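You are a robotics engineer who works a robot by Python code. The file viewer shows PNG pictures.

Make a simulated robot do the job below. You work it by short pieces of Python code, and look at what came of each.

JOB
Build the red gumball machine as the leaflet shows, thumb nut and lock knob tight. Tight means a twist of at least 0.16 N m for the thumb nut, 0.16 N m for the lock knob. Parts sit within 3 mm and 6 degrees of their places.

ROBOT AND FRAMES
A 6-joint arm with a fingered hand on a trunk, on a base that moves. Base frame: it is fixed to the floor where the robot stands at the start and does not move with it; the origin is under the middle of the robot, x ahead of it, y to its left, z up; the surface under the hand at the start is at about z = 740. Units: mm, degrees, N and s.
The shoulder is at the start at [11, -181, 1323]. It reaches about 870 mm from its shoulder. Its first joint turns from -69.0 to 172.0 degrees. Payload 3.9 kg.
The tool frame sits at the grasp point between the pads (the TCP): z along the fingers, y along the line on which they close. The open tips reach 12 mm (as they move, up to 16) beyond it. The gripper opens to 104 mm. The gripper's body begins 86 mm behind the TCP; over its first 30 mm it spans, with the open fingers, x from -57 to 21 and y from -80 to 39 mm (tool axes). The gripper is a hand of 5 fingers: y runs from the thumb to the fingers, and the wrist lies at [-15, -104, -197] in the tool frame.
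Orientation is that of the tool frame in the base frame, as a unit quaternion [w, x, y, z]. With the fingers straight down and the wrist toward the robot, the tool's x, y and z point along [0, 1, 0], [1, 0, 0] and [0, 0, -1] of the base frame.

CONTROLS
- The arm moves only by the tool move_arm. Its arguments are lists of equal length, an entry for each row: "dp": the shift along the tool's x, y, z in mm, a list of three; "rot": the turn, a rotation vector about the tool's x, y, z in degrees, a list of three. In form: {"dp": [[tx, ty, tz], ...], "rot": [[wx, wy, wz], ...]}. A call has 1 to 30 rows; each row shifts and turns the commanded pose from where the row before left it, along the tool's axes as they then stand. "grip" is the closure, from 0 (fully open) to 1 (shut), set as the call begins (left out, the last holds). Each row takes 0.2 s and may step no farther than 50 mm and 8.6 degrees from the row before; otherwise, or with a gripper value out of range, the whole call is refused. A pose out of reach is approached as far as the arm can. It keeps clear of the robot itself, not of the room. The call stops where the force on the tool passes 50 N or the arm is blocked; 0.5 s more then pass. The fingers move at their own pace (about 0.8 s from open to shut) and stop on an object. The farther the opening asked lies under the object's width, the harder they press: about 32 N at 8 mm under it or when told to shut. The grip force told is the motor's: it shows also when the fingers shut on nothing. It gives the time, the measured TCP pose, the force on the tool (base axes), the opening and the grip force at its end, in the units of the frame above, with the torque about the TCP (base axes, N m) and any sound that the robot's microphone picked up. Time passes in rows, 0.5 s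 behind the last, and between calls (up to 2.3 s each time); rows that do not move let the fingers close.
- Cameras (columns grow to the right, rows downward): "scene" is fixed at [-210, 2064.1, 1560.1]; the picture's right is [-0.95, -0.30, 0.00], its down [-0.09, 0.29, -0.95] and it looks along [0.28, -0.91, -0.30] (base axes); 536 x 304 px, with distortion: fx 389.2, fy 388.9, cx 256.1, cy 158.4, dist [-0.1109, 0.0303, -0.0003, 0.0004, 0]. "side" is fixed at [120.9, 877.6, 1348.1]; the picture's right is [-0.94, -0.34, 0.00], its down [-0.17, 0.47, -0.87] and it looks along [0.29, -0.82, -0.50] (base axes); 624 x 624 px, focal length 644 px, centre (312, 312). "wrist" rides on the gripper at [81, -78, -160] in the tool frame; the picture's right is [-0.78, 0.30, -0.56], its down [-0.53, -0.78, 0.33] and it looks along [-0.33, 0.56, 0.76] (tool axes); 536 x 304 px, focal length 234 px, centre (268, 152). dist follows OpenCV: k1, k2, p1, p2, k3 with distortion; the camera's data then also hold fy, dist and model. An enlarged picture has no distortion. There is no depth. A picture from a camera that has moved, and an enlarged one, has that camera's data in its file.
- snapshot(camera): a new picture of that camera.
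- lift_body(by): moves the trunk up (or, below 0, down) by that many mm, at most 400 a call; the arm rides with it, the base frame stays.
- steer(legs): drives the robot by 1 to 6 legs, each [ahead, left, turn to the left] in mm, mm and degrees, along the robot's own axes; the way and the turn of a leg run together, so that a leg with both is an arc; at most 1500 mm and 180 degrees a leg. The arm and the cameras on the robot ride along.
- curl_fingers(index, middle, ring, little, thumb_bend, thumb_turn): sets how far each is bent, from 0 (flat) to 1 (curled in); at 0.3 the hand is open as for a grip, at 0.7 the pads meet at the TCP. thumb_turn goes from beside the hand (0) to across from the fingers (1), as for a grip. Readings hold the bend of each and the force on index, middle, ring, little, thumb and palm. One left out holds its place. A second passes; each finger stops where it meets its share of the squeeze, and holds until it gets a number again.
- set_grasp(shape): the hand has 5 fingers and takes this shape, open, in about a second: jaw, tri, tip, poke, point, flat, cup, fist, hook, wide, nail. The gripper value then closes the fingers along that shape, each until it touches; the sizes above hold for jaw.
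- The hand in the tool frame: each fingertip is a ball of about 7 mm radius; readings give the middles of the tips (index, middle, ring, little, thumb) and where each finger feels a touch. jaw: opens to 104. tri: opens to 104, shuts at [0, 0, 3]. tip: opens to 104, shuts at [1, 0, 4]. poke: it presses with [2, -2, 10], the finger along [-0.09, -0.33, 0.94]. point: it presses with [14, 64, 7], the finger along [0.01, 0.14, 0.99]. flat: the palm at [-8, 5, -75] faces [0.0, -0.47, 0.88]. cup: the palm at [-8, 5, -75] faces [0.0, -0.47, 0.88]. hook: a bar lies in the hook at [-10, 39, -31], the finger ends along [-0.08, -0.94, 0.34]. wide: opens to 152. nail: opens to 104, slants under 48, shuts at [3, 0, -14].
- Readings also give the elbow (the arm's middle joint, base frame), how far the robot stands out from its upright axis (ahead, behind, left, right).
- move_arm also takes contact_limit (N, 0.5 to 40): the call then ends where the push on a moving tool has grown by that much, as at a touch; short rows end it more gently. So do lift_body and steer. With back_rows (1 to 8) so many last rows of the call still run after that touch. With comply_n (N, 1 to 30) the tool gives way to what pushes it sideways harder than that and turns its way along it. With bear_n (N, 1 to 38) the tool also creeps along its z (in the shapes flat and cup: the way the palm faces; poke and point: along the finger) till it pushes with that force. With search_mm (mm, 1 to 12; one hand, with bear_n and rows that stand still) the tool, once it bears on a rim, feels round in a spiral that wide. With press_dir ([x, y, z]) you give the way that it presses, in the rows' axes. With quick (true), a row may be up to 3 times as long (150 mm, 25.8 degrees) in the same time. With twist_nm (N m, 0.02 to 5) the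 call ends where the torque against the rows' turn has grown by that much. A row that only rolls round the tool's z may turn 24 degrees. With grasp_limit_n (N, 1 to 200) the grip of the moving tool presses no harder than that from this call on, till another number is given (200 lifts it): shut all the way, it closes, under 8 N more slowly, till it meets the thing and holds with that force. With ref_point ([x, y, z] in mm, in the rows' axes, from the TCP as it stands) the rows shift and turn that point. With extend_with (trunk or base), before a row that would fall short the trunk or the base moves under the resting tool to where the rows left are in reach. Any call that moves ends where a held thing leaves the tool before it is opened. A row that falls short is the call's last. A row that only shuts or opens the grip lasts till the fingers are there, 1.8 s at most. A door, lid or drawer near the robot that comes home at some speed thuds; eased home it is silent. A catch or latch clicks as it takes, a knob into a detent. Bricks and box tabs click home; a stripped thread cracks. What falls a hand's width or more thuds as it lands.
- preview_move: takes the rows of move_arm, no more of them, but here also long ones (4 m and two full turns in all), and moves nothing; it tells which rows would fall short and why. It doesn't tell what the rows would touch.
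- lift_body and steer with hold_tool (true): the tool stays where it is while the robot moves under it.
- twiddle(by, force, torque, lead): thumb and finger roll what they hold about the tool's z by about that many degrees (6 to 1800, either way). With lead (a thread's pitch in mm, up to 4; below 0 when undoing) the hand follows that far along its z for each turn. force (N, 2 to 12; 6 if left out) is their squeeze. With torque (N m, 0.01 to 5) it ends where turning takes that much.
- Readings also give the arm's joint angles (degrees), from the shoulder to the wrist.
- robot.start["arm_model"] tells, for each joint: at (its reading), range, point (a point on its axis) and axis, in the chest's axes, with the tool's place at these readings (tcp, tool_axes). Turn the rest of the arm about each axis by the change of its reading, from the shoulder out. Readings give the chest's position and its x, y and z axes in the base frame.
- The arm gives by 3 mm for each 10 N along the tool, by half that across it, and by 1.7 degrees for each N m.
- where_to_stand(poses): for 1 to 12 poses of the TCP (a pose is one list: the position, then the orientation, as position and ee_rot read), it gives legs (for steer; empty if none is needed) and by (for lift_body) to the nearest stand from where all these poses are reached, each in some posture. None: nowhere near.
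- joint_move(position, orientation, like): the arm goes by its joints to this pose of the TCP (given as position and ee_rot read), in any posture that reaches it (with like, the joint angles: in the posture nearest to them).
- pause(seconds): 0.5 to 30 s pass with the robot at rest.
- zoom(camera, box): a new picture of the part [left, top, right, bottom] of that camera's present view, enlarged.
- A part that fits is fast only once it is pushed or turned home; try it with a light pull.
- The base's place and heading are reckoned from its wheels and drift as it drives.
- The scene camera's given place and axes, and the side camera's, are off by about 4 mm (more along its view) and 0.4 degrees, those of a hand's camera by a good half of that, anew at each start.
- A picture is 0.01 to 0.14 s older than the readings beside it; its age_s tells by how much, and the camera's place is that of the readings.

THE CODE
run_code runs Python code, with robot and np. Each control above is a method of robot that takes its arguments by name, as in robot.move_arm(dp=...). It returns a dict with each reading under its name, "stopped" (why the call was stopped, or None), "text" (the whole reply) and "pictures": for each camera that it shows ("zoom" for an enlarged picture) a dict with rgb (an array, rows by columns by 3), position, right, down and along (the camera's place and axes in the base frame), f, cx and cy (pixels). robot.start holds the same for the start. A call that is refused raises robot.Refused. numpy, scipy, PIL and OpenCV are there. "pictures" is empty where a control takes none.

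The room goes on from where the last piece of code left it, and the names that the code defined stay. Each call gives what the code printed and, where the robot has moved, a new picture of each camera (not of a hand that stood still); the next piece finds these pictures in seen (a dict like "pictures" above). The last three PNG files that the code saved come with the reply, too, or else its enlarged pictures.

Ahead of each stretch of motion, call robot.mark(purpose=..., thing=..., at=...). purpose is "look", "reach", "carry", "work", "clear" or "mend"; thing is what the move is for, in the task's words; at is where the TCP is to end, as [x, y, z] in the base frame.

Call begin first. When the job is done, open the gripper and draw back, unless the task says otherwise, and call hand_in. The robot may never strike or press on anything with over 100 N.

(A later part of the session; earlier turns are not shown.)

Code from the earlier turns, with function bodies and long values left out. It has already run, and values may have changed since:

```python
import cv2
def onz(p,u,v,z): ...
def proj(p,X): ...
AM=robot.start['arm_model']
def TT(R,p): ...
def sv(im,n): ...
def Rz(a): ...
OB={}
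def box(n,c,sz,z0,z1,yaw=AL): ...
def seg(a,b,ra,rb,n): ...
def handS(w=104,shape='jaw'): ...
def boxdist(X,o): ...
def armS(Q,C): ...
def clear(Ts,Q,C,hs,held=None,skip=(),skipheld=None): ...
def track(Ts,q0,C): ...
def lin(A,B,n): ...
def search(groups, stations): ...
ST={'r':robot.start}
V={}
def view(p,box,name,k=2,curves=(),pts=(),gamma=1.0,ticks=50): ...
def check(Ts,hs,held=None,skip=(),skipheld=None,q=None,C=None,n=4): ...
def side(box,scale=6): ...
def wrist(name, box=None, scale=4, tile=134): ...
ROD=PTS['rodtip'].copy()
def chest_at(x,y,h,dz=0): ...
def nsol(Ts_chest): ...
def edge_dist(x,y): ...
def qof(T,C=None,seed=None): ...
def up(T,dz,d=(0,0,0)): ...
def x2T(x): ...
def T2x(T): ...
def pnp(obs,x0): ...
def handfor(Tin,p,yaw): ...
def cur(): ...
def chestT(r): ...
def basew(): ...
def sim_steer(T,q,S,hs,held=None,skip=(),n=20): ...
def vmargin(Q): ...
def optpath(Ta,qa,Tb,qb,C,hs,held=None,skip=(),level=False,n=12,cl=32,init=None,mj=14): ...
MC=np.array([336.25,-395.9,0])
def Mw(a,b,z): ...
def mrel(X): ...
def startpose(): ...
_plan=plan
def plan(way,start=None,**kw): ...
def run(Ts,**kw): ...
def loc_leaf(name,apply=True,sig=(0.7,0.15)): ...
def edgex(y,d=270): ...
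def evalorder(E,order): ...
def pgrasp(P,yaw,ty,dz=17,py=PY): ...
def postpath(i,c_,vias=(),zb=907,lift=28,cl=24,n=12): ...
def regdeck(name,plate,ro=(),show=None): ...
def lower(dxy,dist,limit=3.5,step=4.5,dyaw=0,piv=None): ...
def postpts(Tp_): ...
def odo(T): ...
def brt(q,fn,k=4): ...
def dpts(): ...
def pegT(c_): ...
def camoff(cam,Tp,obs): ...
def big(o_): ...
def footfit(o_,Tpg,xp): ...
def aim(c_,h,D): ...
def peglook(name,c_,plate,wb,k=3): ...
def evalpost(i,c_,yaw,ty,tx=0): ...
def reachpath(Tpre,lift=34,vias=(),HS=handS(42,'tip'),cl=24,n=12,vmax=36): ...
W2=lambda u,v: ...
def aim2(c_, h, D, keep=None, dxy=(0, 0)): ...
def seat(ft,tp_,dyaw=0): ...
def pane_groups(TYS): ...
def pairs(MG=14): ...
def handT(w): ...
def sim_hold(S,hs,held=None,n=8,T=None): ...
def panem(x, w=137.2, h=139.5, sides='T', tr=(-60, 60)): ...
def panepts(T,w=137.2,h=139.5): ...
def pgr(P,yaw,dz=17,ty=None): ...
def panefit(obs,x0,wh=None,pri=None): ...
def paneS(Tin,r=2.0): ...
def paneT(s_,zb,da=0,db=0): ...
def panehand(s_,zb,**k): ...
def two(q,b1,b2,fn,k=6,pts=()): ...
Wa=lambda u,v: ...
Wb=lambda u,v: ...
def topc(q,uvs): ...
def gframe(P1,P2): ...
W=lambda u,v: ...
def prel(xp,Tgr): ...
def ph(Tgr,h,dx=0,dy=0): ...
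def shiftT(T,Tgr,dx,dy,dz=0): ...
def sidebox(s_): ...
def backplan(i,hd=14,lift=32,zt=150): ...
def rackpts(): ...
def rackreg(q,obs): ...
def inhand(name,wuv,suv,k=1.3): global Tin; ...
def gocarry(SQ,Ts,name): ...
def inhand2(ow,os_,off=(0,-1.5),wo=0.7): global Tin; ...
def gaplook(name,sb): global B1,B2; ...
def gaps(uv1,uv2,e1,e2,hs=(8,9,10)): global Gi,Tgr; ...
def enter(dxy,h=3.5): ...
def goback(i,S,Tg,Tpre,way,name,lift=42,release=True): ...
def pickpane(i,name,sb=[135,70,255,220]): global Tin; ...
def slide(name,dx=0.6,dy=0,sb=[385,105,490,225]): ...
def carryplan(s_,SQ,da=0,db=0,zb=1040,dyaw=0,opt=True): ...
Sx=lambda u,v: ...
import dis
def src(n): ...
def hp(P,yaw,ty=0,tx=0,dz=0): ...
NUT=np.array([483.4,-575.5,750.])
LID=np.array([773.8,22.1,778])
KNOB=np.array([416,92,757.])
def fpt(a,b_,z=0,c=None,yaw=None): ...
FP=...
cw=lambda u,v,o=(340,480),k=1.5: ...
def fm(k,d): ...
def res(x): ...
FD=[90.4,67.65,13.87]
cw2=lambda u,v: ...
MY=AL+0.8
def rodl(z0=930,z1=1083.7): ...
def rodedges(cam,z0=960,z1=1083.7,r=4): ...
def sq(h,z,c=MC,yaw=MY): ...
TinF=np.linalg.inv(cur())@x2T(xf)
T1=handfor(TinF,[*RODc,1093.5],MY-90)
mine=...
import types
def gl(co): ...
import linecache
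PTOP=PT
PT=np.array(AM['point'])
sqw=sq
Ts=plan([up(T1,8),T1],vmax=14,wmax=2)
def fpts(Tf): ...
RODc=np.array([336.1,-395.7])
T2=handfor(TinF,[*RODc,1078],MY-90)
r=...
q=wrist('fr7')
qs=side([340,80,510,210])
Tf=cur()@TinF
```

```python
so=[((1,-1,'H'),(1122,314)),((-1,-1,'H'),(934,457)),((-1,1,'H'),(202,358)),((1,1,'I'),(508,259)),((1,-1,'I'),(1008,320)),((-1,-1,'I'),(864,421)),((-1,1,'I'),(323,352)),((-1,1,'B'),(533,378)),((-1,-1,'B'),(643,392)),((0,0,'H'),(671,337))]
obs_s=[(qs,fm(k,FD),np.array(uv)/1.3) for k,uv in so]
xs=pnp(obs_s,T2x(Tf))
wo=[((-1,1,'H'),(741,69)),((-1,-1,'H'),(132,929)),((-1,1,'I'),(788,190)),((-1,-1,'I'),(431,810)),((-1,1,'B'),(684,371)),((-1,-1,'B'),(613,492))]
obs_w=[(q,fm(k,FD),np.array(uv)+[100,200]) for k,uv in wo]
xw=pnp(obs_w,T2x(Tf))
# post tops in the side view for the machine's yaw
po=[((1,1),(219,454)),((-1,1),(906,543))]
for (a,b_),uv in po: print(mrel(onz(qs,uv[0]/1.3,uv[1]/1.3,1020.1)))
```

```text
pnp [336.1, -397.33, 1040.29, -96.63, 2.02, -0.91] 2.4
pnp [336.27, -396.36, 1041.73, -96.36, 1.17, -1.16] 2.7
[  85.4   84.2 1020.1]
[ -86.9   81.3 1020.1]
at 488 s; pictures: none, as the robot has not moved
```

```python
xfr=np.array([336.3,-396.2,1040.8,-96.5,1.85,-1.0])
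TinF=np.linalg.inv(cur())@x2T(xfr)
T4=handfor(TinF,[336.2,-396.1,1038],-97.1)
T5=handfor(TinF,[336.2,-396.1,1023.5],-97.1)
r=run([cur(),lin(cur(),T4,2)[0],T4]+lin(T4,T5,5),contact_limit=4)
q=wrist('fr8');qs=side([340,80,510,210]);V['fr8s']=qs;Tf=cur()@TinF;print(T2x(Tf))
view(qs,[0,0,1020,780],'b.png',k=1.3,gamma=0.7,pts=fpts(x2T([336.2,-396.1,1026,-97.1,0,0])))
view(q,[100,200,1500,1216],'a.png',k=1,gamma=0.6,pts=fpts(Tf))
```

```text
t490.4 stop: stopped in row 7: the force on the tool changed by as much as was asked; the commanded pose now lies on the row's line, as far along as the tool got pos [336.2, -395.8, 1027.9] F [1.1, 0.3, -0.1] M [-0.02, -0.02, -0.03] w 21.3 ff 21.7 q [25.6, 45.2, 0.0, 82.5, 56.2, -73.9, -16.9] base [15.4, 243.4, -21.2]
  err [-0.88 -0.58  3.31] [0.35, -0.13, -0.08]
[ 335.32 -396.67 1026.8   -97.18    0.35   -0.13]
at 490 s; pictures: scene, wrist, side, b.png, a.png
```

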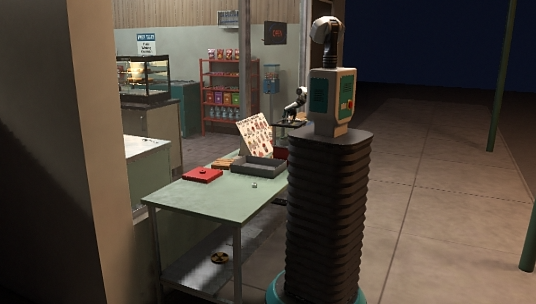

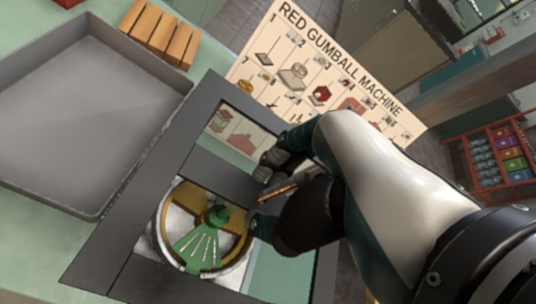

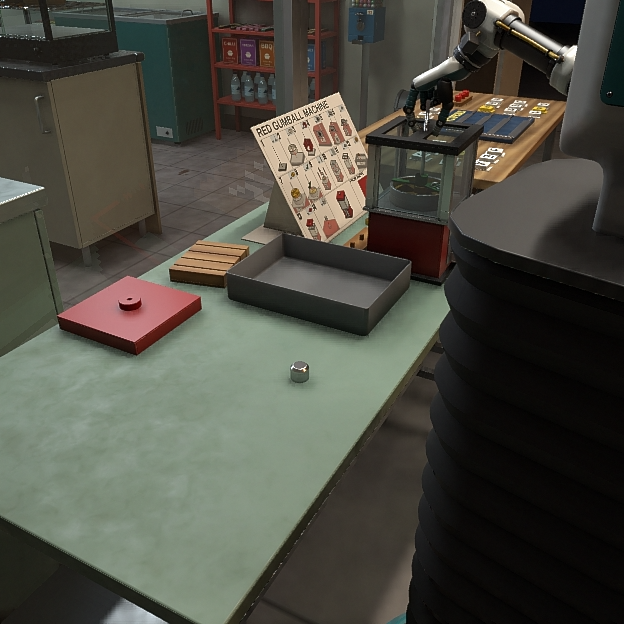

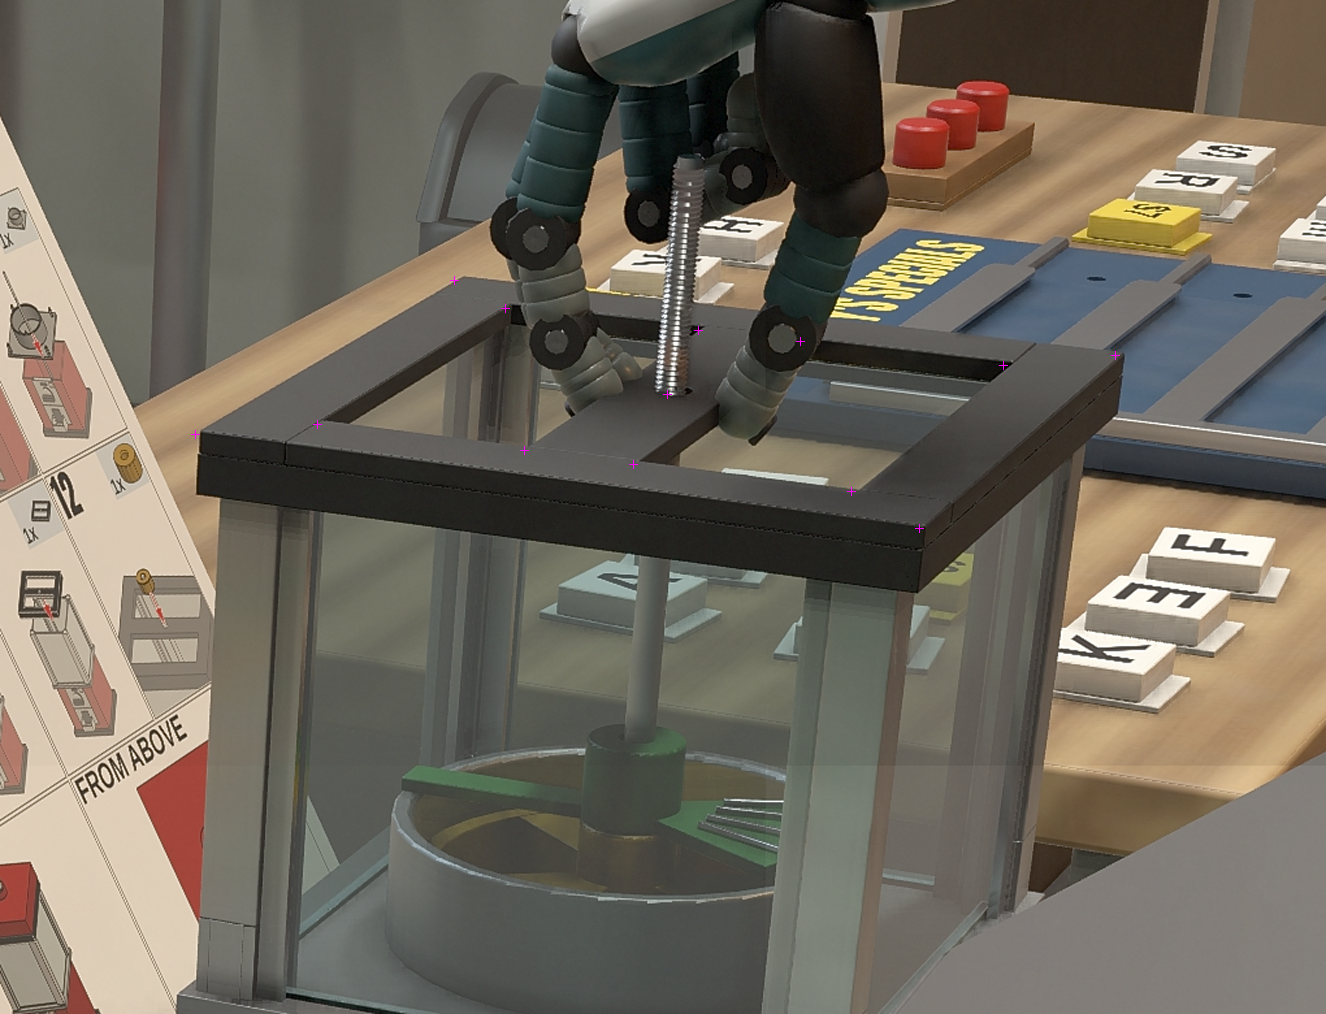

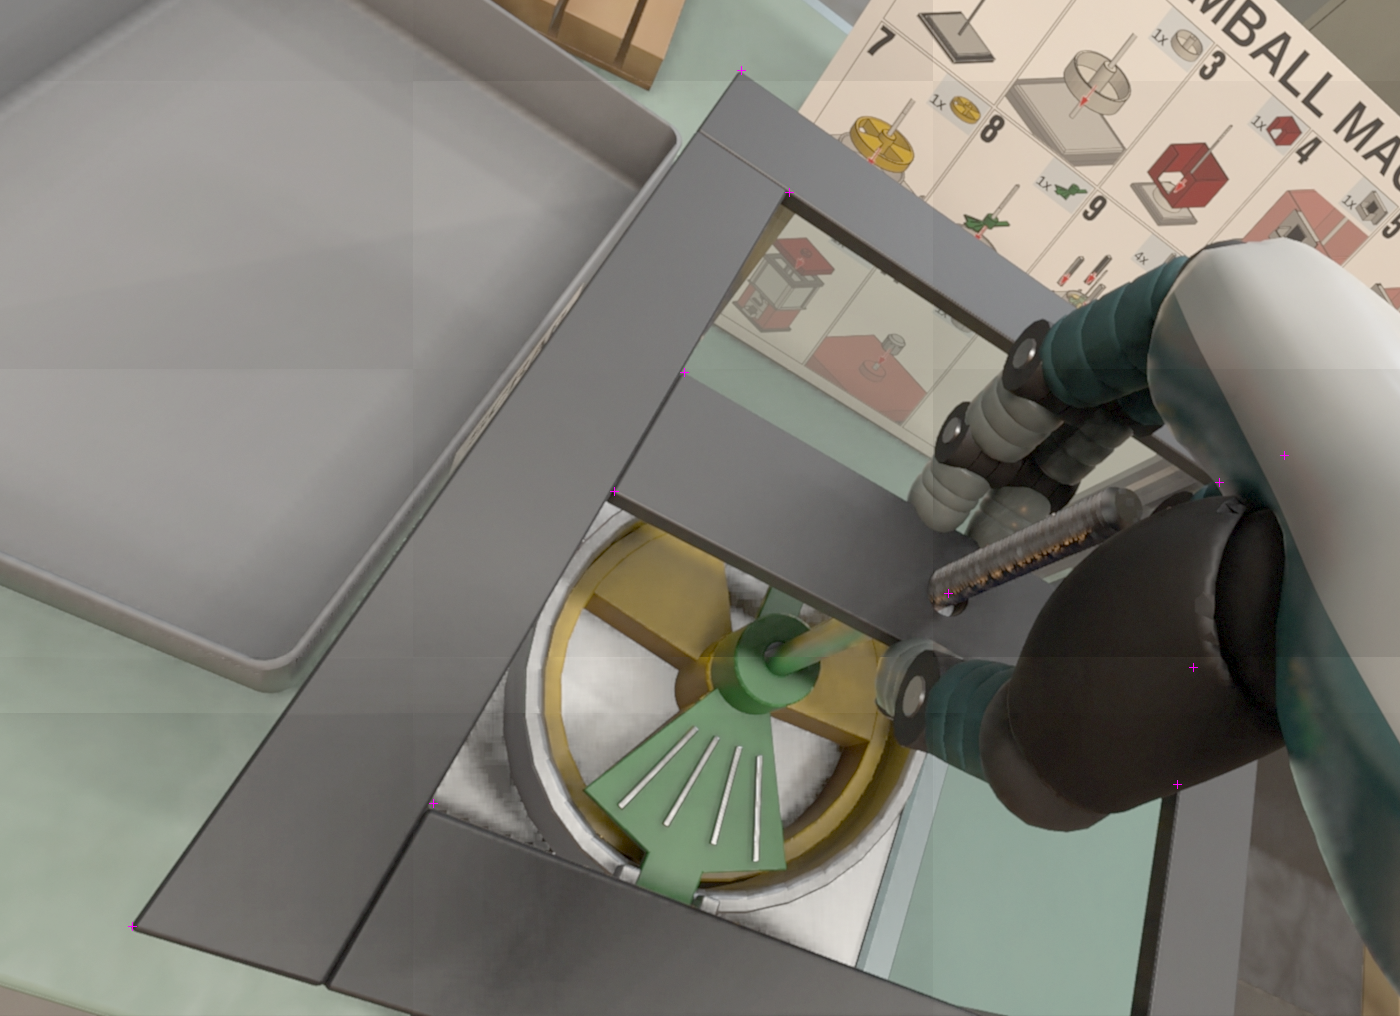

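```python
box('topframe',MC,(181,181),1010,1027,yaw=MY)
for k in ('holder','leaflet','table','window','tray','rod'):
    o=OB[k];print(k,mrel(o[0]).round(),o[2].round(),o[1].round(2).tolist())
print('nut',mrel(NUT))
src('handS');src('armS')
HT=handS(48,'tip')
st=[(edgex(y,d),y,h) for y in range(-450,51,50) for d in (275,320) for h in range(-20,71,10)]
yaws=list(range(-120,101,15));out=[]
for ty in (0,):
  G={'nut':[[hp(NUT,yw,ty,0,dz) for dz in (0,60)] for yw in yaws]}
  M=search(G,st)['nut']
  for i,j in zip(*np.where(M>10)):
    Cs=chest_at(*st[i]);Tn=[hp(NUT,yaws[j],ty,0,dz) for dz in (0,60)];Q,m=nsol(np.linalg.inv(Cs)@np.array(Tn))
    c=[x for x in clear(Tn,Q,Cs,HT,skip=('table',)) if x[1]!='h:holder'][:2]
    out.append((st[i],yaws[j],round(M[i,j]),c))
b=basew()
good=[o for o in out if o[3][0][0]>20]
good.sort(key=lambda o:np.hypot(o[0][0]-b[0],o[0][1]-b[1])+3*abs(o[0][2]-b[2]))
for o in good[:25]: print(np.round(o[0]).tolist(),o[1:])
```

```text
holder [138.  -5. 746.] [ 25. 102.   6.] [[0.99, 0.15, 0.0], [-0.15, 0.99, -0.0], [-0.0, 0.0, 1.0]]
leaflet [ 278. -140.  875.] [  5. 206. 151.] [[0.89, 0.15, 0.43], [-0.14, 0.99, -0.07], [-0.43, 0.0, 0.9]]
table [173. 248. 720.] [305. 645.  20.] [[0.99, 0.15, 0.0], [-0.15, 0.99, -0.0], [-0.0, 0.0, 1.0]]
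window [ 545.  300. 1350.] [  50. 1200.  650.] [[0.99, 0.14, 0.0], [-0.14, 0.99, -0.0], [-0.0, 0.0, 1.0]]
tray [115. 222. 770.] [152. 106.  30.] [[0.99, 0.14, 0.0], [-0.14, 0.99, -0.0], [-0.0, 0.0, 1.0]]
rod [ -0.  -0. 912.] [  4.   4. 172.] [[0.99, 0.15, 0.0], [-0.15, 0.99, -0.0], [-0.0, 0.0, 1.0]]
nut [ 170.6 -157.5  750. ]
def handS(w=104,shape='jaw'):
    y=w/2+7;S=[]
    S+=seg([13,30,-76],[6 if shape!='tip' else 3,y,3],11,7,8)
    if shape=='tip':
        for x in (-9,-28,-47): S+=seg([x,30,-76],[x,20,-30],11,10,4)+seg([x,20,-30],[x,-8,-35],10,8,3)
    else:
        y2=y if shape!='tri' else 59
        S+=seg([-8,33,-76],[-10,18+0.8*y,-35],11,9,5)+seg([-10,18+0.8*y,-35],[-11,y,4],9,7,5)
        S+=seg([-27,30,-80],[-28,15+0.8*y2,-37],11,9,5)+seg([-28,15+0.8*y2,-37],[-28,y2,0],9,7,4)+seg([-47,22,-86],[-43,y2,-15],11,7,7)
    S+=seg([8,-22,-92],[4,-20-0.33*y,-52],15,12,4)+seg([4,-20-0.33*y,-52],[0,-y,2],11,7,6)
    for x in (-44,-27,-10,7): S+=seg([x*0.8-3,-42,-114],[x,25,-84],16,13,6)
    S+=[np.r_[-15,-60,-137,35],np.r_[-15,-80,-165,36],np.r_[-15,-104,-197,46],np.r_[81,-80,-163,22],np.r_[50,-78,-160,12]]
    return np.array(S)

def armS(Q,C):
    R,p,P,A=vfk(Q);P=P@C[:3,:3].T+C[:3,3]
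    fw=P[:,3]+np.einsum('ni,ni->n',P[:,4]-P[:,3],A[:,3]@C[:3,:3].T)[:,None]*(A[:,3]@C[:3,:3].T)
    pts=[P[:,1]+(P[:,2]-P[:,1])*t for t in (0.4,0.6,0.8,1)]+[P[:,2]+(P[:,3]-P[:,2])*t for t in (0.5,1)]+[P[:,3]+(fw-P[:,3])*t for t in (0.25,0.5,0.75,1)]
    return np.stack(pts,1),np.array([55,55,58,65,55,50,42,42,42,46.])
at 490 s; pictures: none, as the robot has not moved
```

```python
print(len(out))
out.sort(key=lambda o:-o[3][0][0])
for o in out[:12]: print(np.round(o[0]).tolist(),o[1:])
# hand alone
for ty,tx in [(0,0),(10,0),(-10,0),(0,10),(0,-10),(0,-20)]:
    print(ty,tx,[(yw,clear([hp(NUT,yw,ty,tx,dz) for dz in (0,60)],None,None,HT,skip=('table','holder'))[0][:2]) for yw in range(-180,180,15) if clear([hp(NUT,yw,ty,tx,dz) for dz in (0,60)],None,None,HT,skip=('table','holder'))[0][0]>8])
```

```text
788
[-79.0, -450.0, 10.0] (15, 23, [(5.9, 'h:leaflet', 0), (6.9, 'h:pBR', 0)])
[-79.0, -450.0, 20.0] (15, 32, [(5.9, 'h:leaflet', 0), (6.9, 'h:pBR', 0)])
[-79.0, -450.0, 30.0] (15, 33, [(5.9, 'h:leaflet', 0), (6.9, 'h:pBR', 0)])
[-79.0, -450.0, 40.0] (15, 29, [(5.9, 'h:leaflet', 0), (6.9, 'h:pBR', 0)])
[-79.0, -450.0, 50.0] (15, 23, [(5.9, 'h:leaflet', 0), (6.9, 'h:pBR', 0)])
[-124.0, -450.0, 10.0] (15, 21, [(5.9, 'h:leaflet', 0), (6.9, 'h:pBR', 0)])
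[-124.0, -450.0, 20.0] (15, 31, [(5.9, 'h:leaflet', 0), (6.9, 'h:pBR', 0)])
[-124.0, -450.0, 30.0] (15, 31, [(5.9, 'h:leaflet', 0), (6.9, 'h:pBR', 0)])
[-124.0, -450.0, 40.0] (15, 28, [(5.9, 'h:leaflet', 0), (6.9, 'h:pBR', 0)])
[-124.0, -450.0, 50.0] (15, 22, [(5.9, 'h:leaflet', 0), (6.9, 'h:pBR', 0)])
[-124.0, -450.0, 60.0] (15, 14, [(5.9, 'h:leaflet', 0), (6.9, 'h:pBR', 0)])
[-72.0, -400.0, 0.0] (15, 18, [(5.9, 'h:leaflet', 0), (6.9, 'h:pBR', 0)])
0 0 [(120, (8.3, 'h:leaflet'))]
10 0 [(-135, (12.7, 'h:leaflet')), (-120, (20.9, 'h:leaflet'))]
-10 0 [(-75, (11.1, 'h:topframe')), (30, (8.1, 'h:leaflet')), (90, (11.6, 'h:leaflet')), (105, (13.5, 'h:leaflet')), (120, (13.4, 'h:leaflet')), (135, (8.4, 'h:leaflet'))]
0 10 [(15, (8.6, 'h:leaflet'))]
0 -10 [(-165, (8.1, 'h:leaflet')), (-150, (11.5, 'h:leaflet')), (-105, (14.8, 'h:leaflet')), (-90, (8.7, 'h:topframe')), (120, (12.4, 'h:leaflet')), (135, (11.1, 'h:leaflet'))]
0 -20 [(-180, (9.7, 'h:leaflet')), (-165, (11.6, 'h:leaflet')), (-150, (15.1, 'h:leaflet')), (-135, (20.0, 'h:leaflet')), (-120, (20.9, 'h:leaflet')), (-105, (20.5, 'h:leaflet')), (-90, (21.7, 'h:leaflet')), (-75, (14.3, 'h:leaflet')), (-60, (8.2, 'h:leaflet')), (105, (9.2, 'h:leaflet')), (120, (16.1, 'h:leaflet')), (135, (14.5, 'h:leaflet')), (150, (11.2, 'h:leaflet')), (165, (9.6, 'h:leaflet'))]
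at 490 s; pictures: none, as the robot has not moved
```

```python
q=V['p4r']
def circ(c,r,z,n=48): return np.array([[c[0]+r*np.cos(t),c[1]+r*np.sin(t),z] for t in np.linspace(0,2*np.pi,n+1)])
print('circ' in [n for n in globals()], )
view(q,[803,503,903,603],'a.png',k=10,gamma=0.7)
names=[k for k in V if isinstance(V[k],dict) and 'rgb' in V[k]]
o=[]
for k in names:
    p=V[k]
    try:
        uv=proj(p,NUT);d=np.linalg.norm(p['position']-NUT)
        if 0<uv[0]<p['rgb'].shape[1] and 0<uv[1]<p['rgb'].shape[0] and (NUT-p['position'])@p['along']>0: o.append((round(d/p['f']*100),k,uv.round().tolist()))
    except Exception as e: pass
o.sort();print(o[:24])
tiles=[]
for _,k,uv in o[:20]:
    p=V[k];sc=p['f']/((NUT-p['position'])@p['along']);h_=int(sc*45)
    im=cv2.getRectSubPix(np.ascontiguousarray(p['rgb']).astype(np.uint8),(2*h_,2*h_),(float(uv[0]),float(uv[1])));im=cv2.resize(im,(260,260),interpolation=cv2.INTER_CUBIC)
    cv2.putText(im,k,(4,18),0,0.6,(255,0,255),2);tiles.append(im)
while len(tiles)%5: tiles.append(tiles[0]*0)
sv(np.vstack([np.hstack(tiles[i:i+5]) for i in range(0,len(tiles),5)]),'b.png')
```

```text
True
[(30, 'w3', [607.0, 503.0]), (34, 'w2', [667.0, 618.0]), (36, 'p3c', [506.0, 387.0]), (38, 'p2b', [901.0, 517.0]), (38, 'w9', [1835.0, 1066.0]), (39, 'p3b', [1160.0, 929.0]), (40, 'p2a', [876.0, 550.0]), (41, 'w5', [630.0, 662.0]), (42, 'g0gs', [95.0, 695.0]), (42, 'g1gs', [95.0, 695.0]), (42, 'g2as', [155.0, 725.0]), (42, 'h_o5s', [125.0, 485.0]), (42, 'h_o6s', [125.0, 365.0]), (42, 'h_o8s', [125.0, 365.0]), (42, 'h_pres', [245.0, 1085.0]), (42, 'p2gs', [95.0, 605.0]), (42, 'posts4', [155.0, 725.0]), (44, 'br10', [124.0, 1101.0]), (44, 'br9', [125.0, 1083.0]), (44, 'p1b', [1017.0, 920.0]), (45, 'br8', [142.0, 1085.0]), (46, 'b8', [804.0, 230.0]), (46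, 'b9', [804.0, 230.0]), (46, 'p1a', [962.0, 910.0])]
at 490 s; pictures: a.png, b.png
```

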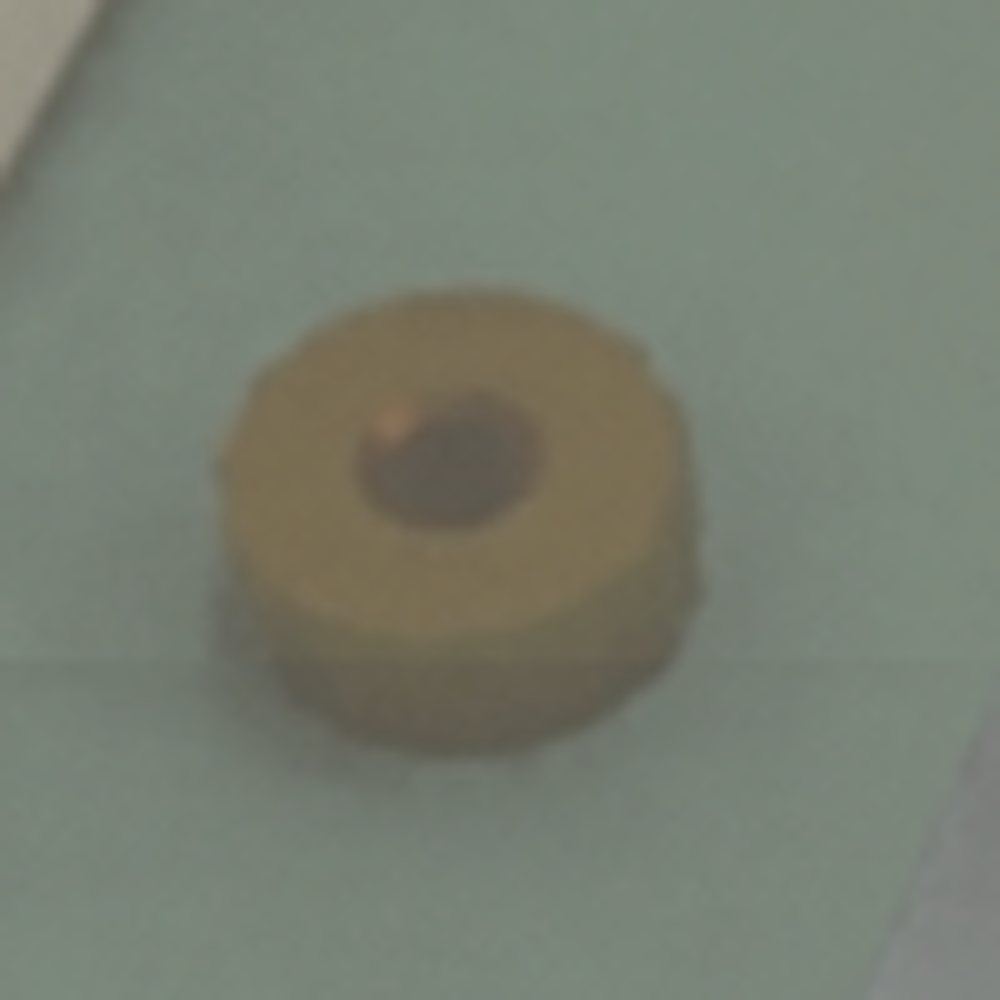

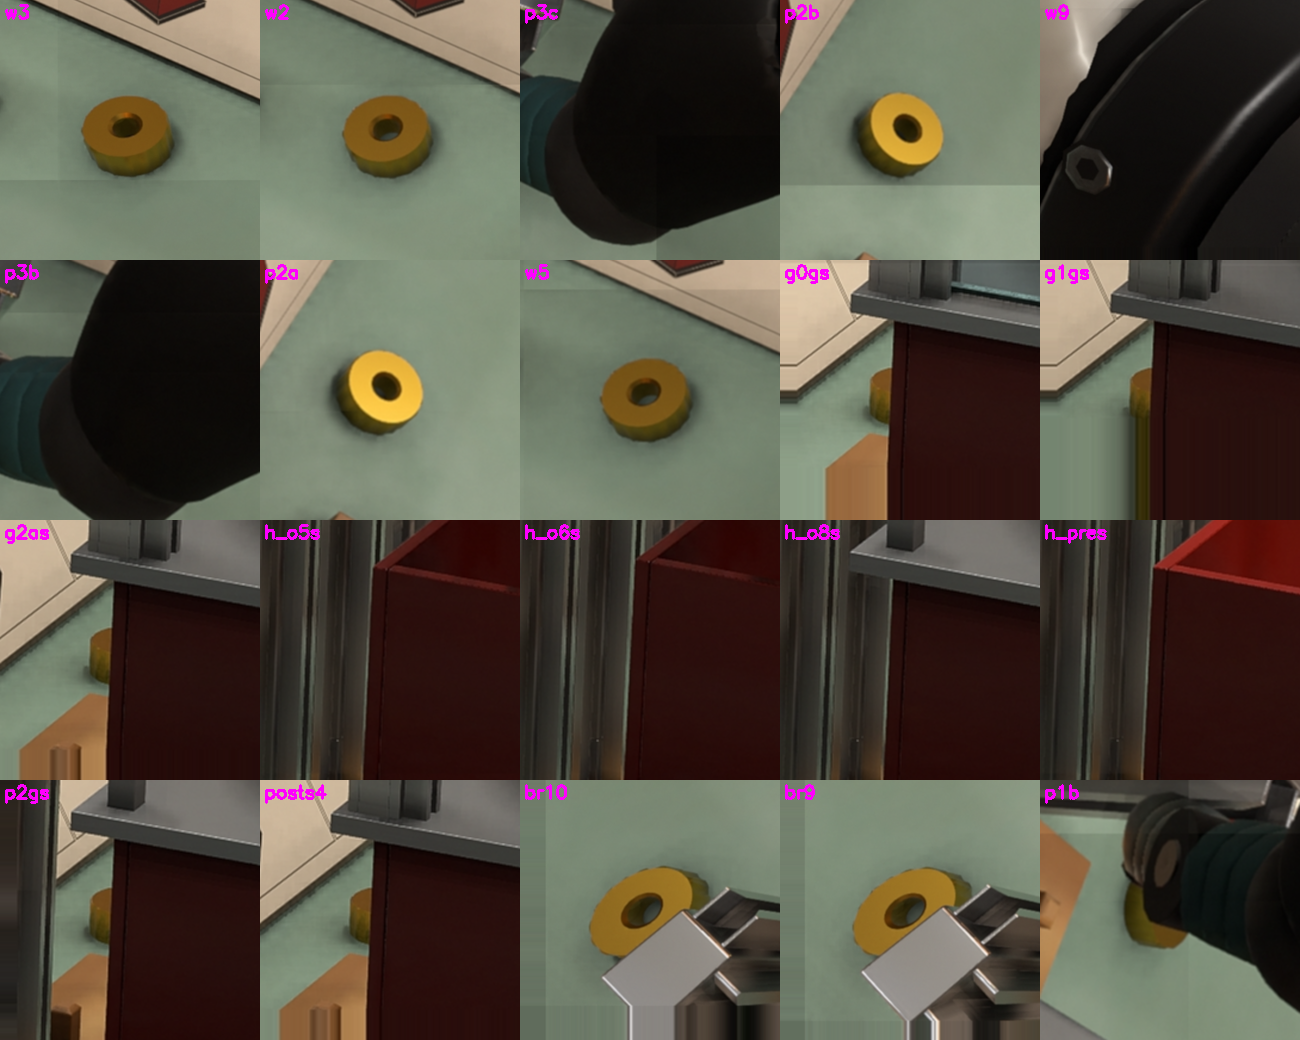

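```python
ring_=circ
def restore(name):
    for cn in ['code%d'%i for i in range(1,318)]:
        L_=linecache.getlines(cn)
        for i,l in enumerate(L_):
            if l.startswith('def %s('%name):
                j=i+1
                while j<len(L_) and L_[j].startswith(' '): j+=1
                exec(''.join(L_[i:j]),globals());last=''.join(L_[i:j])
    print(last)
restore('circ');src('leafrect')
def tile(p,c,half,curves=(),px=420):
    uv=proj(p,c);sc=p['f']/((np.array(c)-p['position'])@p['along']);h_=sc*half;k=px/(2*h_)
    Mx=np.array([[k,0,-(uv[0]-h_-0.5)*k-0.5],[0,k,-(uv[1]-h_-0.5)*k-0.5]])
    im=cv2.warpAffine(np.ascontiguousarray(p['rgb']).astype(np.uint8),Mx,(px,px),flags=cv2.INTER_CUBIC)
    im=(255*(im/255.)**0.7).astype(np.uint8)
    for cv in curves: cv2.polylines(im,[np.round(((proj(p,cv)-uv+h_)*k-0.5)*16).astype(np.int32)],False,(0,255,255),1,cv2.LINE_AA,4)
    return im
cN=[483.4,-575.5]
cv_=[ring_(cN,14,754),ring_(cN,14,742),ring_(cN,5.5,754),np.array([Mw(212,t,742) for t in (-220,-100)])]
tl=[tile(V[k],[*cN,748],45,cv_) for k in ('w3','w2','p2b','p2a','p4r','posts4')]
sv(np.vstack([np.hstack(tl[:3]),np.hstack(tl[3:])]),'b.png')
```

```text
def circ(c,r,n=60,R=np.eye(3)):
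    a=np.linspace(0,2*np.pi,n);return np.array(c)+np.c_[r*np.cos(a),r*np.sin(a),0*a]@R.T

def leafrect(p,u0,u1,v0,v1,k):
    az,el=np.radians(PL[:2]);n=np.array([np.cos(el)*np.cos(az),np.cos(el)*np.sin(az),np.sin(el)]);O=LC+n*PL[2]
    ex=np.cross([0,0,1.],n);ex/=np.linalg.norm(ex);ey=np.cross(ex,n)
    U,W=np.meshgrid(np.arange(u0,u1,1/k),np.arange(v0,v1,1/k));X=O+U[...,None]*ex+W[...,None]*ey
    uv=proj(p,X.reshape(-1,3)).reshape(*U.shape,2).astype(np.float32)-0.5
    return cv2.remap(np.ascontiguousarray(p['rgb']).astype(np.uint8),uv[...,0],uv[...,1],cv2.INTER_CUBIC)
at 490 s; pictures: b.png
```

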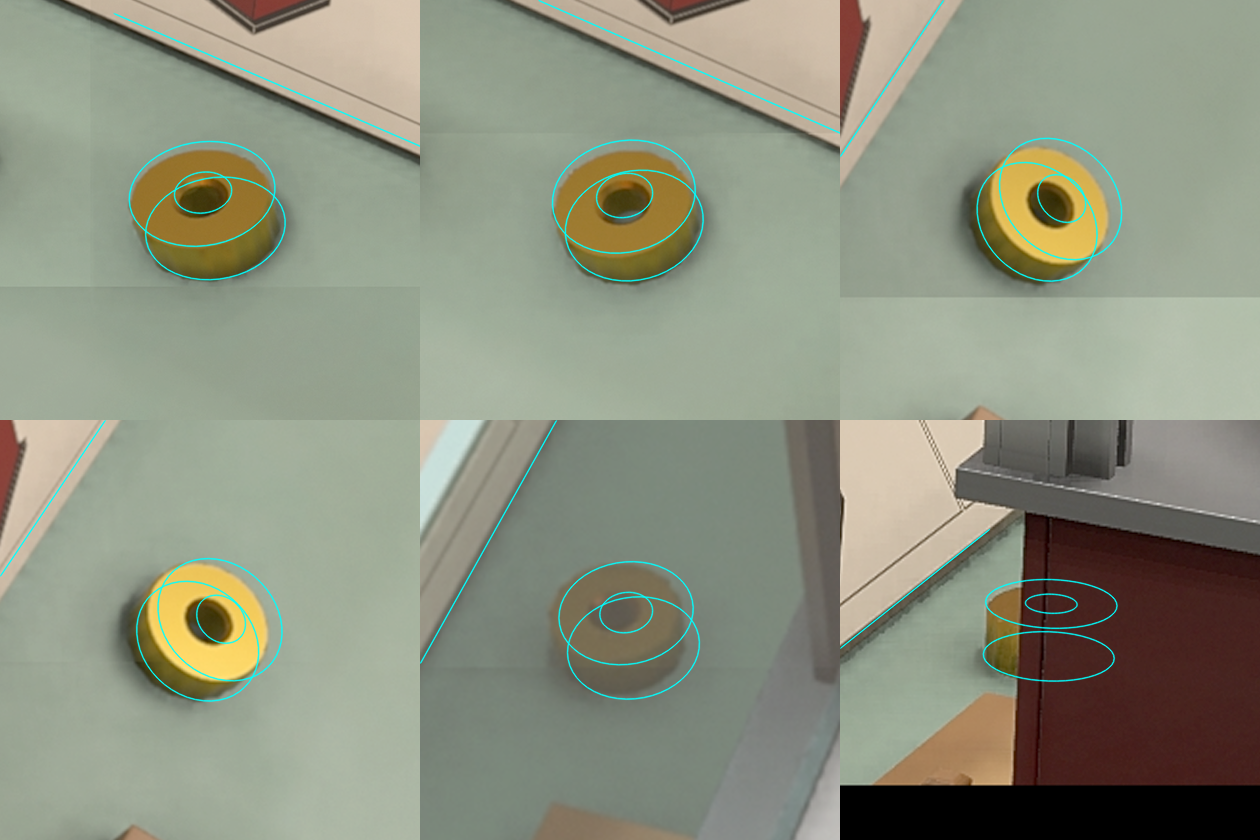

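```python
def handP(w):
    y=w/2+7;S=[]
    S+=seg([13,30,-76],[8,18+0.8*y,-35],11,9,5)+seg([8,18+0.8*y,-35],[3,y,3],9,7,5)
    for a,b_,c,d in [([-9,33,-76],[-10,12,-38],[-11,-12,-48],[-11,-4,-65]),([-27,30,-80],[-27,9,-44],[-26,-13,-53],[-25,-4,-66]),([-47,22,-86],[-43,6,-54],[-39,-12,-60],[-37,-5,-71])]:
        S+=seg(a,b_,11,9,4)+seg(b_,c,9,8,3)+seg(c,d,8,7,3)
    S+=seg([8,-22,-92],[4,-20-0.33*y,-52],15,12,4)+seg([4,-20-0.33*y,-52],[0,-y,2],11,7,6)
    for x in (-44,-27,-10,7): S+=seg([x*0.8-3,-42,-114],[x,25,-84],16,13,6)
    S+=[np.r_[-15,-60,-137,35],np.r_[-15,-80,-165,36],np.r_[-15,-104,-197,46],np.r_[81,-80,-163,22],np.r_[50,-78,-160,12]]
    return np.array(S)
HT=handP(42);NUT=np.array([483.6,-575.0,749.5])
cand=[]
for yw in range(-180,180,10):
  for ty in (-12,-6,0,6,12):
    for tx in (-8,0,8):
      Tn=[hp(NUT,yw,ty,tx,dz) for dz in (0,40)]
      c=clear(Tn,None,None,HT,skip=('table',))[0]
      if c[0]>9: cand.append((yw,ty,tx,c[0],c[1]))
print(len(cand));print([c for c in cand if c[2]==0])
st=[(edgex(y,d),y,h) for y in range(-650,51,50) for d in (275,) for h in range(-20,91,10)]
G={'nut':[[hp(NUT,c[0],c[1],c[2],dz) for dz in (0,40)] for c in cand if c[0]>-100 and c[0]<150]};cand2=[c for c in cand if c[0]>-100 and c[0]<150]
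M=search(G,st)['nut'];out=[]
for i,j in zip(*np.where(M>10)):
    Cs=chest_at(*st[i]);Tn=G['nut'][j];Q,m=nsol(np.linalg.inv(Cs)@np.array(Tn))
    Xa,ra=armS(Q,Cs);ca=min((boxdist(Xa,o)-ra).min() for o in OB.values())
    if ca>15: out.append((st[i],cand2[j],round(M[i,j]),round(ca)))
out.sort(key=lambda o:np.hypot(o[0][0]-b[0],o[0][1]-b[1])+3*abs(o[0][2]-b[2])+8*np.hypot(*o[1][1:3]))
for o in out[:30]: print(np.round(o[0]).tolist(),o[1:])
```

```text
135
[(-150, 12, 0, 10.9, 'h:leaflet'), (-140, 12, 0, 13.9, 'h:leaflet'), (-130, 12, 0, 17.5, 'h:leaflet'), (-120, 6, 0, 11.1, 'h:leaflet'), (-120, 12, 0, 21.7, 'h:leaflet'), (-110, 6, 0, 19.4, 'h:holder'), (-100, 0, 0, 12.4, 'h:leaflet'), (-80, -6, 0, 10.7, 'h:topframe'), (-70, -12, 0, 12.7, 'h:topframe'), (20, 0, 0, 9.2, 'h:leaflet'), (20, 6, 0, 9.3, 'h:leaflet'), (20, 12, 0, 9.4, 'h:leaflet'), (30, -6, 0, 11.9, 'h:leaflet'), (30, 0, 0, 12.0, 'h:leaflet'), (30, 6, 0, 12.2, 'h:leaflet'), (40, -12, 0, 15.2, 'h:leaflet'), (40, -6, 0, 15.3, 'h:leaflet'), (40, 0, 0, 15.5, 'h:leaflet'), (50, -12, 0, 19.2, 'h:leaflet'), (50, -6, 0, 19.3, 'h:leaflet'), (50, 0, 0, 16.2, 'h:leaflet'), (60, -12, 0, 15.8, 'h:holder'), (60, -6, 0, 17.5, 'h:holder'), (60, 0, 0, 14.7, 'h:leaflet'), (70, -12, 0, 12.9, 'h:holder'), (70, -6, 0, 13.8, 'h:holder'), (70, 0, 0, 13.7, 'h:leaflet'), (80, -12, 0, 11.4, 'h:holder'), (80, -6, 0, 11.9, 'h:holder'), (80, 0, 0, 12.3, 'h:holder'), (90, -12, 0, 12.3, 'h:holder'), (90, -6, 0, 12.3, 'h:holder'), (90, 0, 0, 12.3, 'h:holder'), (100, -12, 0, 14.5, 'h:holder'), (100, -6, 0, 14.4, 'h:holder'), (100, 0, 0, 14.2, 'h:holder'), (100, 6, 0, 10.8, 'h:leaflet'), (110, -12, 0, 17.6, 'h:holder'), (110, -6, 0, 17.3, 'h:holder'), (110, 0, 0, 17.0, 'h:holder'), (120, -12, 0, 14.8, 'h:leaflet'), (120, -6, 0, 14.8, 'h:leaflet'),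 (130, -12, 0, 11.6, 'h:leaflet'), (130, -6, 0, 11.2, 'h:leaflet')]
[-30.0, -100.0, 30.0] ((20, 0, 0, 9.2, 'h:leaflet'), 16, 34)
[-37.0, -150.0, 20.0] ((20, 0, 0, 9.2, 'h:leaflet'), 27, 25)
[-37.0, -150.0, 20.0] ((30, 0, 0, 12.0, 'h:leaflet'), 26, 37)
[-30.0, -100.0, 20.0] ((20, 0, 8, 11.1, 'h:leaflet'), 12, 24)
[-44.0, -200.0, 10.0] ((20, 0, 0, 9.2, 'h:leaflet'), 35, 25)
[-44.0, -200.0, 10.0] ((30, 0, 0, 12.0, 'h:leaflet'), 27, 30)
[-44.0, -200.0, 10.0] ((40, 0, 0, 15.5, 'h:leaflet'), 14, 33)
[-30.0, -100.0, 30.0] ((30, -6, 0, 11.9, 'h:leaflet'), 17, 33)
[-30.0, -100.0, 20.0] ((10, 6, 8, 9.1, 'h:leaflet'), 14, 25)
[-37.0, -150.0, 30.0] ((30, 0, 0, 12.0, 'h:leaflet'), 19, 47)
[-37.0, -150.0, 30.0] ((40, 0, 0, 15.5, 'h:leaflet'), 19, 59)
[-37.0, -150.0, 10.0] ((20, 0, 8, 11.1, 'h:leaflet'), 26, 24)
[-51.0, -250.0, 0.0] ((20, 0, 0, 9.2, 'h:leaflet'), 27, 16)
[-51.0, -250.0, 0.0] ((30, 0, 0, 12.0, 'h:leaflet'), 19, 25)
[-30.0, -100.0, 30.0] ((20, 0, 8, 11.1, 'h:leaflet'), 14, 46)
[-30.0, -100.0, 20.0] ((40, -12, 0, 15.2, 'h:leaflet'), 21, 17)
[-37.0, -150.0, 20.0] ((20, 6, 0, 9.3, 'h:leaflet'), 24, 38)
[-37.0, -150.0, 20.0] ((30, -6, 0, 11.9, 'h:leaflet'), 27, 23)
[-37.0, -150.0, 20.0] ((40, -6, 0, 15.3, 'h:leaflet'), 28, 39)
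[-37.0, -150.0, 20.0] ((50, -6, 0, 19.3, 'h:leaflet'), 12, 34)
[-37.0, -150.0, 10.0] ((10, 6, 8, 9.1, 'h:leaflet'), 27, 25)
[-37.0, -150.0, 10.0] ((30, -6, 8, 13.7, 'h:leaflet'), 25, 25)
[-44.0, -200.0, 20.0] ((20, 0, 0, 9.2, 'h:leaflet'), 27, 25)
[-44.0, -200.0, 20.0] ((30, 0, 0, 12.0, 'h:leaflet'), 33, 41)
[-44.0, -200.0, 20.0] ((40, 0, 0, 15.5, 'h:leaflet'), 30, 58)
[-44.0, -200.0, 20.0] ((50, 0, 0, 16.2, 'h:leaflet'), 17, 50)
[-44.0, -200.0, 0.0] ((20, 0, 8, 11.1, 'h:leaflet'), 24, 21)
[-30.0, -100.0, 30.0] ((10, 6, 8, 9.1, 'h:leaflet'), 15, 47)
[-30.0, -100.0, 30.0] ((30, -6, 8, 13.7, 'h:leaflet'), 12, 45)
[-30.0, -100.0, 30.0] ((40, -6, -8, 14.4, 'h:leaflet'), 19, 17)
at 490 s; pictures: none, as the robot has not moved
```

```python
print(OB['lid'][0],np.degrees(np.arctan2(OB['lid'][1][1,0],OB['lid'][1][0,0])),OB['lid'][2])
yaws=list(range(-90,121,15))
for dz in (0,-100,-200):
    st=[(edgex(y,272),y,h,dz) for y in range(-100,401,50) for h in range(-30,71,10)]
    G={'lid':[[hp(LID,yw,ty,tx,d) for d in (0,50)] for yw in yaws for ty,tx in [(0,0),(10,0),(0,10),(10,10)]]}
    M=search(G,st)['lid'].reshape(len(st),len(yaws),4)
    for l,nm in enumerate(['0','ty10','tx10','both']):
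        Ml=M[:,:,l];best=Ml.max(1);i=np.argsort(-best)[:4]
        print(dz,nm,[(np.round(st[k][:3]).tolist(),round(best[k]),[yaws[j] for j in np.where(Ml[k]>8)[0]]) for k in i])
st=[(edgex(y,272),y,h) for y in range(0,401,50) for h in range(-40,21,10)]
G={'knob':[[hp(KNOB,yw,0,0,d) for d in (0,50)] for yw in yaws],'rod':[[hp([*ROD[:2],1030],yw,0,0,d) for d in (0,80)] for yw in yaws]}
M=search(G,st);both=np.minimum(M['knob'].max(1),M['rod'].max(1))
for k in np.argsort(-both)[:6]: print(np.round(st[k]).tolist(),round(both[k]),[yaws[j] for j in np.where(M['knob'][k]>8)[0]],[yaws[j] for j in np.where(M['rod'][k]>8)[0]])
```

```text
[774.   22.  754.5] -8.700000000000001 [92.  92.  14.5]
0 0 [([1.0, 100.0, 70.0], 24, [-30, -15, 0, 15]), ([15.0, 200.0, 70.0], 23, [-45, -30, -15]), ([15.0, 200.0, 60.0], 21, [-30, -15, 0, 15]), ([-6.0, 50.0, 70.0], 20, [-15, 0, 15, 30])]
0 ty10 [([1.0, 100.0, 70.0], 26, [-60, -45, -30, -15, 0]), ([8.0, 150.0, 70.0], 25, [-60, -30, -15]), ([15.0, 200.0, 60.0], 23, [-60, -45, -30, -15, 0]), ([15.0, 200.0, 70.0], 23, [-60, -45, -30])]
0 tx10 [([15.0, 200.0, 70.0], 27, [-45, -30, -15]), ([1.0, 100.0, 70.0], 25, [-30, -15, 0]), ([8.0, 150.0, 70.0], 25, [-45, -30]), ([22.0, 250.0, 70.0], 21, [-45, -30, -15])]
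0 both [([15.0, 200.0, 70.0], 27, [-60, -45, -30]), ([8.0, 150.0, 70.0], 26, [-60, -45, -30, -15]), ([1.0, 100.0, 70.0], 25, [-45, -30, -15]), ([15.0, 200.0, 60.0], 22, [-45, -30])]
-100 0 [([1.0, 100.0, 50.0], 39, [-45, -30, -15, 0, 15, 30, 45]), ([-13.0, 0.0, 60.0], 36, [-30, -15, 0, 15, 30, 45]), ([22.0, 250.0, 40.0], 36, [-60, -45, -30, -15, 0, 15, 30]), ([8.0, 150.0, 50.0], 36, [-60, -45, -30, -15, 0, 15, 30, 45])]
-100 ty10 [([8.0, 150.0, 50.0], 39, [-75, -60, -45, -30, -15, 0, 15, 30]), ([1.0, 100.0, 50.0], 38, [-60, -45, -30, -15, 0, 15, 30]), ([22.0, 250.0, 40.0], 38, [-75, -60, -45, -30, -15, 0, 15]), ([15.0, 200.0, 40.0], 38, [-60, -45, -30, -15, 0, 15])]
-100 tx10 [([1.0, 100.0, 50.0], 40, [-45, -30, -15, 0, 15, 30, 45]), ([8.0, 150.0, 50.0], 39, [-60, -45, -30, -15, 0, 15, 30, 45]), ([15.0, 200.0, 40.0], 38, [-45, -30, -15, 0, 15, 30, 45]), ([29.0, 300.0, 40.0], 38, [-60, -45, -30, -15, 0, 15, 30])]
-100 both [([1.0, 100.0, 50.0], 40, [-60, -45, -30, -15, 0, 15, 30]), ([15.0, 200.0, 40.0], 39, [-60, -45, -30, -15, 0, 15, 30]), ([-13.0, 0.0, 60.0], 39, [-45, -30, -15, 0, 15, 30, 45]), ([8.0, 150.0, 50.0], 39, [-60, -45, -30, -15, 0, 15, 30])]
-200 0 [([22.0, 250.0, 30.0], 44, [-60, -45, -30, -15, 0, 15, 30, 45]), ([-13.0, 0.0, 50.0], 43, [-45, -30, -15, 0, 15, 30, 45, 60]), ([1.0, 100.0, 40.0], 43, [-45, -30, -15, 0, 15, 30, 45, 60]), ([29.0, 300.0, 30.0], 42, [-60, -45, -30, -15, 0, 15, 30])]
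-200 ty10 [([1.0, 100.0, 40.0], 45, [-75, -60, -45, -30, -15, 0, 15, 30, 45]), ([22.0, 250.0, 30.0], 45, [-75, -60, -45, -30, -15, 0, 15, 30]), ([15.0, 200.0, 30.0], 43, [-75, -60, -45, -30, -15, 0, 15, 30]), ([-13.0, 0.0, 50.0], 43, [-60, -45, -30, -15, 0, 15, 30, 45])]
-200 tx10 [([1.0, 100.0, 40.0], 48, [-45, -30, -15, 0, 15, 30, 45, 60]), ([15.0, 200.0, 30.0], 48, [-60, -45, -30, -15, 0, 15, 30, 45]), ([22.0, 250.0, 30.0], 48, [-60, -45, -30, -15, 0, 15, 30, 45]), ([-6.0, 50.0, 40.0], 47, [-45, -30, -15, 0, 15, 30, 45, 60])]
-200 both [([15.0, 200.0, 30.0], 48, [-75, -60, -45, -30, -15, 0, 15, 30]), ([1.0, 100.0, 40.0], 48, [-60, -45, -30, -15, 0, 15, 30, 45]), ([-6.0, 50.0, 40.0], 47, [-60, -45, -30, -15, 0, 15, 30, 45]), ([8.0, 150.0, 30.0], 47, [-60, -45, -30, -15, 0, 15, 30])]
[43.0, 400.0, -10.0] 30 [0, 15, 30, 45, 60, 75, 90, 105] [-90, -75, -60, -45, -30]
[36.0, 350.0, -10.0] 27 [30, 45, 60, 75, 90, 105] [-90, -75, -60, -45, -15, 0]
[29.0, 300.0, -10.0] 22 [45, 60, 75, 90, 105] [-90, -75, -60, 0, 15, 30]
[43.0, 400.0, -20.0] 21 [15, 30, 45, 60, 75, 90] [-75, -60, -45]
[36.0, 350.0, -20.0] 20 [45, 60, 75, 90] [-90, -75, -60, -45, -30, -15]
[22.0, 250.0, -10.0] 11 [75, 90, 105] [-90, -75, 30, 45]
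at 490 s; pictures: none, as the robot has not moved
```

```python
NY=46
for S3 in [(-48,-230,20),(-50,-250,18),(-52,-260,22),(-46,-215,22)]:
    Cs=chest_at(*S3);Tn=[hp(NUT,NY,0,0,dz) for dz in (0,40,100,170,240,310,380)];Q,m=nsol(np.linalg.inv(Cs)@np.array(Tn))
    print(S3,round(edge_dist(*S3[:2])),m.round(),clear(Tn,Q,Cs,HT,skip=('table',))[:6])
print(Q.round())
```

```text
(-48, -230, 20) 275 [ 32.  41.  33.  18. -99. -99. -99.] [(16.4, 'h:leaflet', 0), (25.3, 'h:holder', 0), (62.3, 'h:topframe', 2), (65.5, 'a:topframe', 1), (66.9, 'h:pBR', 0), (69.0, 'h:deck', 0)]
(-50, -250, 18) 274 [ 34.  46.  38.  27.  10. -99. -99.] [(16.4, 'h:leaflet', 0), (25.3, 'h:holder', 0), (62.3, 'h:topframe', 2), (64.6, 'a:topframe', 1), (66.9, 'h:pBR', 0), (69.0, 'h:deck', 0)]
(-52, -260, 22) 275 [ 39.  41.  33.  17. -99. -99. -99.] [(16.4, 'h:leaflet', 0), (25.3, 'h:holder', 0), (62.3, 'h:topframe', 2), (63.3, 'a:topframe', 1), (66.9, 'h:pBR', 0), (68.6, 'a:pBR', 1)]
(-46, -215, 22) 275 [ 30.  37.  27.   9. -99. -99. -99.] [(16.4, 'h:leaflet', 0), (25.3, 'h:holder', 0), (62.3, 'h:topframe', 2), (66.5, 'a:topframe', 1), (66.9, 'h:pBR', 0), (69.0, 'h:deck', 0)]
[[  8.  42.   0.  50.  83. -51. -72.]
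 [ -0.  48.   0.  64.  84. -50. -60.]
 [ -9.  58.   0.  79.  87. -46. -48.]
 [-23.  76.   0.  90. 101. -35. -41.]
 [-33. 101.   0.  92. 138. -22. -55.]
 [-17.  95.   0. 108.  97. -38. -10.]
 [ -9. 101.   0. 112.  99. -42.  -3.]]
at 490 s; pictures: none, as the robot has not moved
```

```python
S3=(-50,-250,18)
Tc=cur();Tl=up(Tc,88);ql=qof(Tl,seed=np.array(ST['r']['joint angles']))
sim_steer(Tl,ql,S3,handT(47),n=30)
bb=basew();Mv=TT(Rz(S3[2]),[S3[0],S3[1],0])@np.linalg.inv(TT(Rz(bb[2]),[bb[0],bb[1],0]));Te=Mv@Tl;Cs=Mv@chestT(ST['r'])
print(Te[:3,3],mrel(Te[:3,3]),ql)
Tn=hp(NUT,NY,0,0,70);qb=qof(Tn,Cs)
way=optpath(Te,ql,Tn,qb,Cs,handP(42),n=12,cl=36,mj=14)
Ts=_plan(way,start=Te,vmax=36,wmax=7.5);Qs_,E=track(Ts,ql,Cs);print(vmargin(Qs_).round(),clear(Ts,Qs_,Cs,handP(42))[:5]);print([mrel(T[:3,3]).round().tolist() for T in Ts])
```

```text
steer [ -51.5 -502.1   38.8] clear (25.3, 'h:rod', 0.07) edge 274
[ 602.51 -543.54 1115.52] [ 284.1 -109.3 1115.5] [ 32.95  49.08   0.    86.73  58.78 -83.78 -11.92]
[31. 33. 38. 42. 46. 49. 53. 55. 58. 60. 61.] [(46.5, 'h:leaflet', 8), (51.8, 'h:topframe', 8), (56.8, 'h:pBR', 8), (60.9, 'h:gR', 8), (64.4, 'a:topframe', 10)]
[[284.0, -109.0, 1116.0], [279.0, -112.0, 1099.0], [269.0, -117.0, 1065.0], [258.0, -122.0, 1032.0], [247.0, -127.0, 999.0], [234.0, -132.0, 966.0], [222.0, -138.0, 934.0], [208.0, -143.0, 902.0], [193.0, -149.0, 870.0], [178.0, -154.0, 838.0], [171.0, -157.0, 822.0]]
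at 490 s; pictures: none, as the robot has not moved
```

```python
robot.mark(purpose='clear',thing='top frame',at=odo(Tl))
r=run([startpose(),up(Tc,0.2),up(Tc,0.5),up(Tc,6),up(Tc,26),up(Tc,56),up(Tc,80),Tl],grip=0.55)
q=wrist('fr9');qs=side([340,80,510,210]);V['fr9s']=qs
view(qs,[0,0,1020,780],'b.png',k=1.3,gamma=0.7,pts=fpts(x2T([336.2,-396.1,1026,-97.1,0,0])))
view(q,[500,300,1400,1150],'a.png',k=1.4,gamma=0.6,pts=fpts(x2T([336.2,-396.1,1026,-97.1,0,0])))
```

```text
t493.0 stop: None pos [333.6, -395.4, 1114.9] F [-0.9, 0.1, -0.5] M [-0.02, 0.0, -0.01] w 47.3 ff 0.1 q [32.1, 49.3, 0.0, 87.8, 58.8, -83.5, -11.4] base [15.4, 243.4, -21.2]
  err [-1.78  0.55 -0.58] [-0.04, -0.02, 0.12]
at 493 s; pictures: scene, wrist, side, b.png, a.png
```

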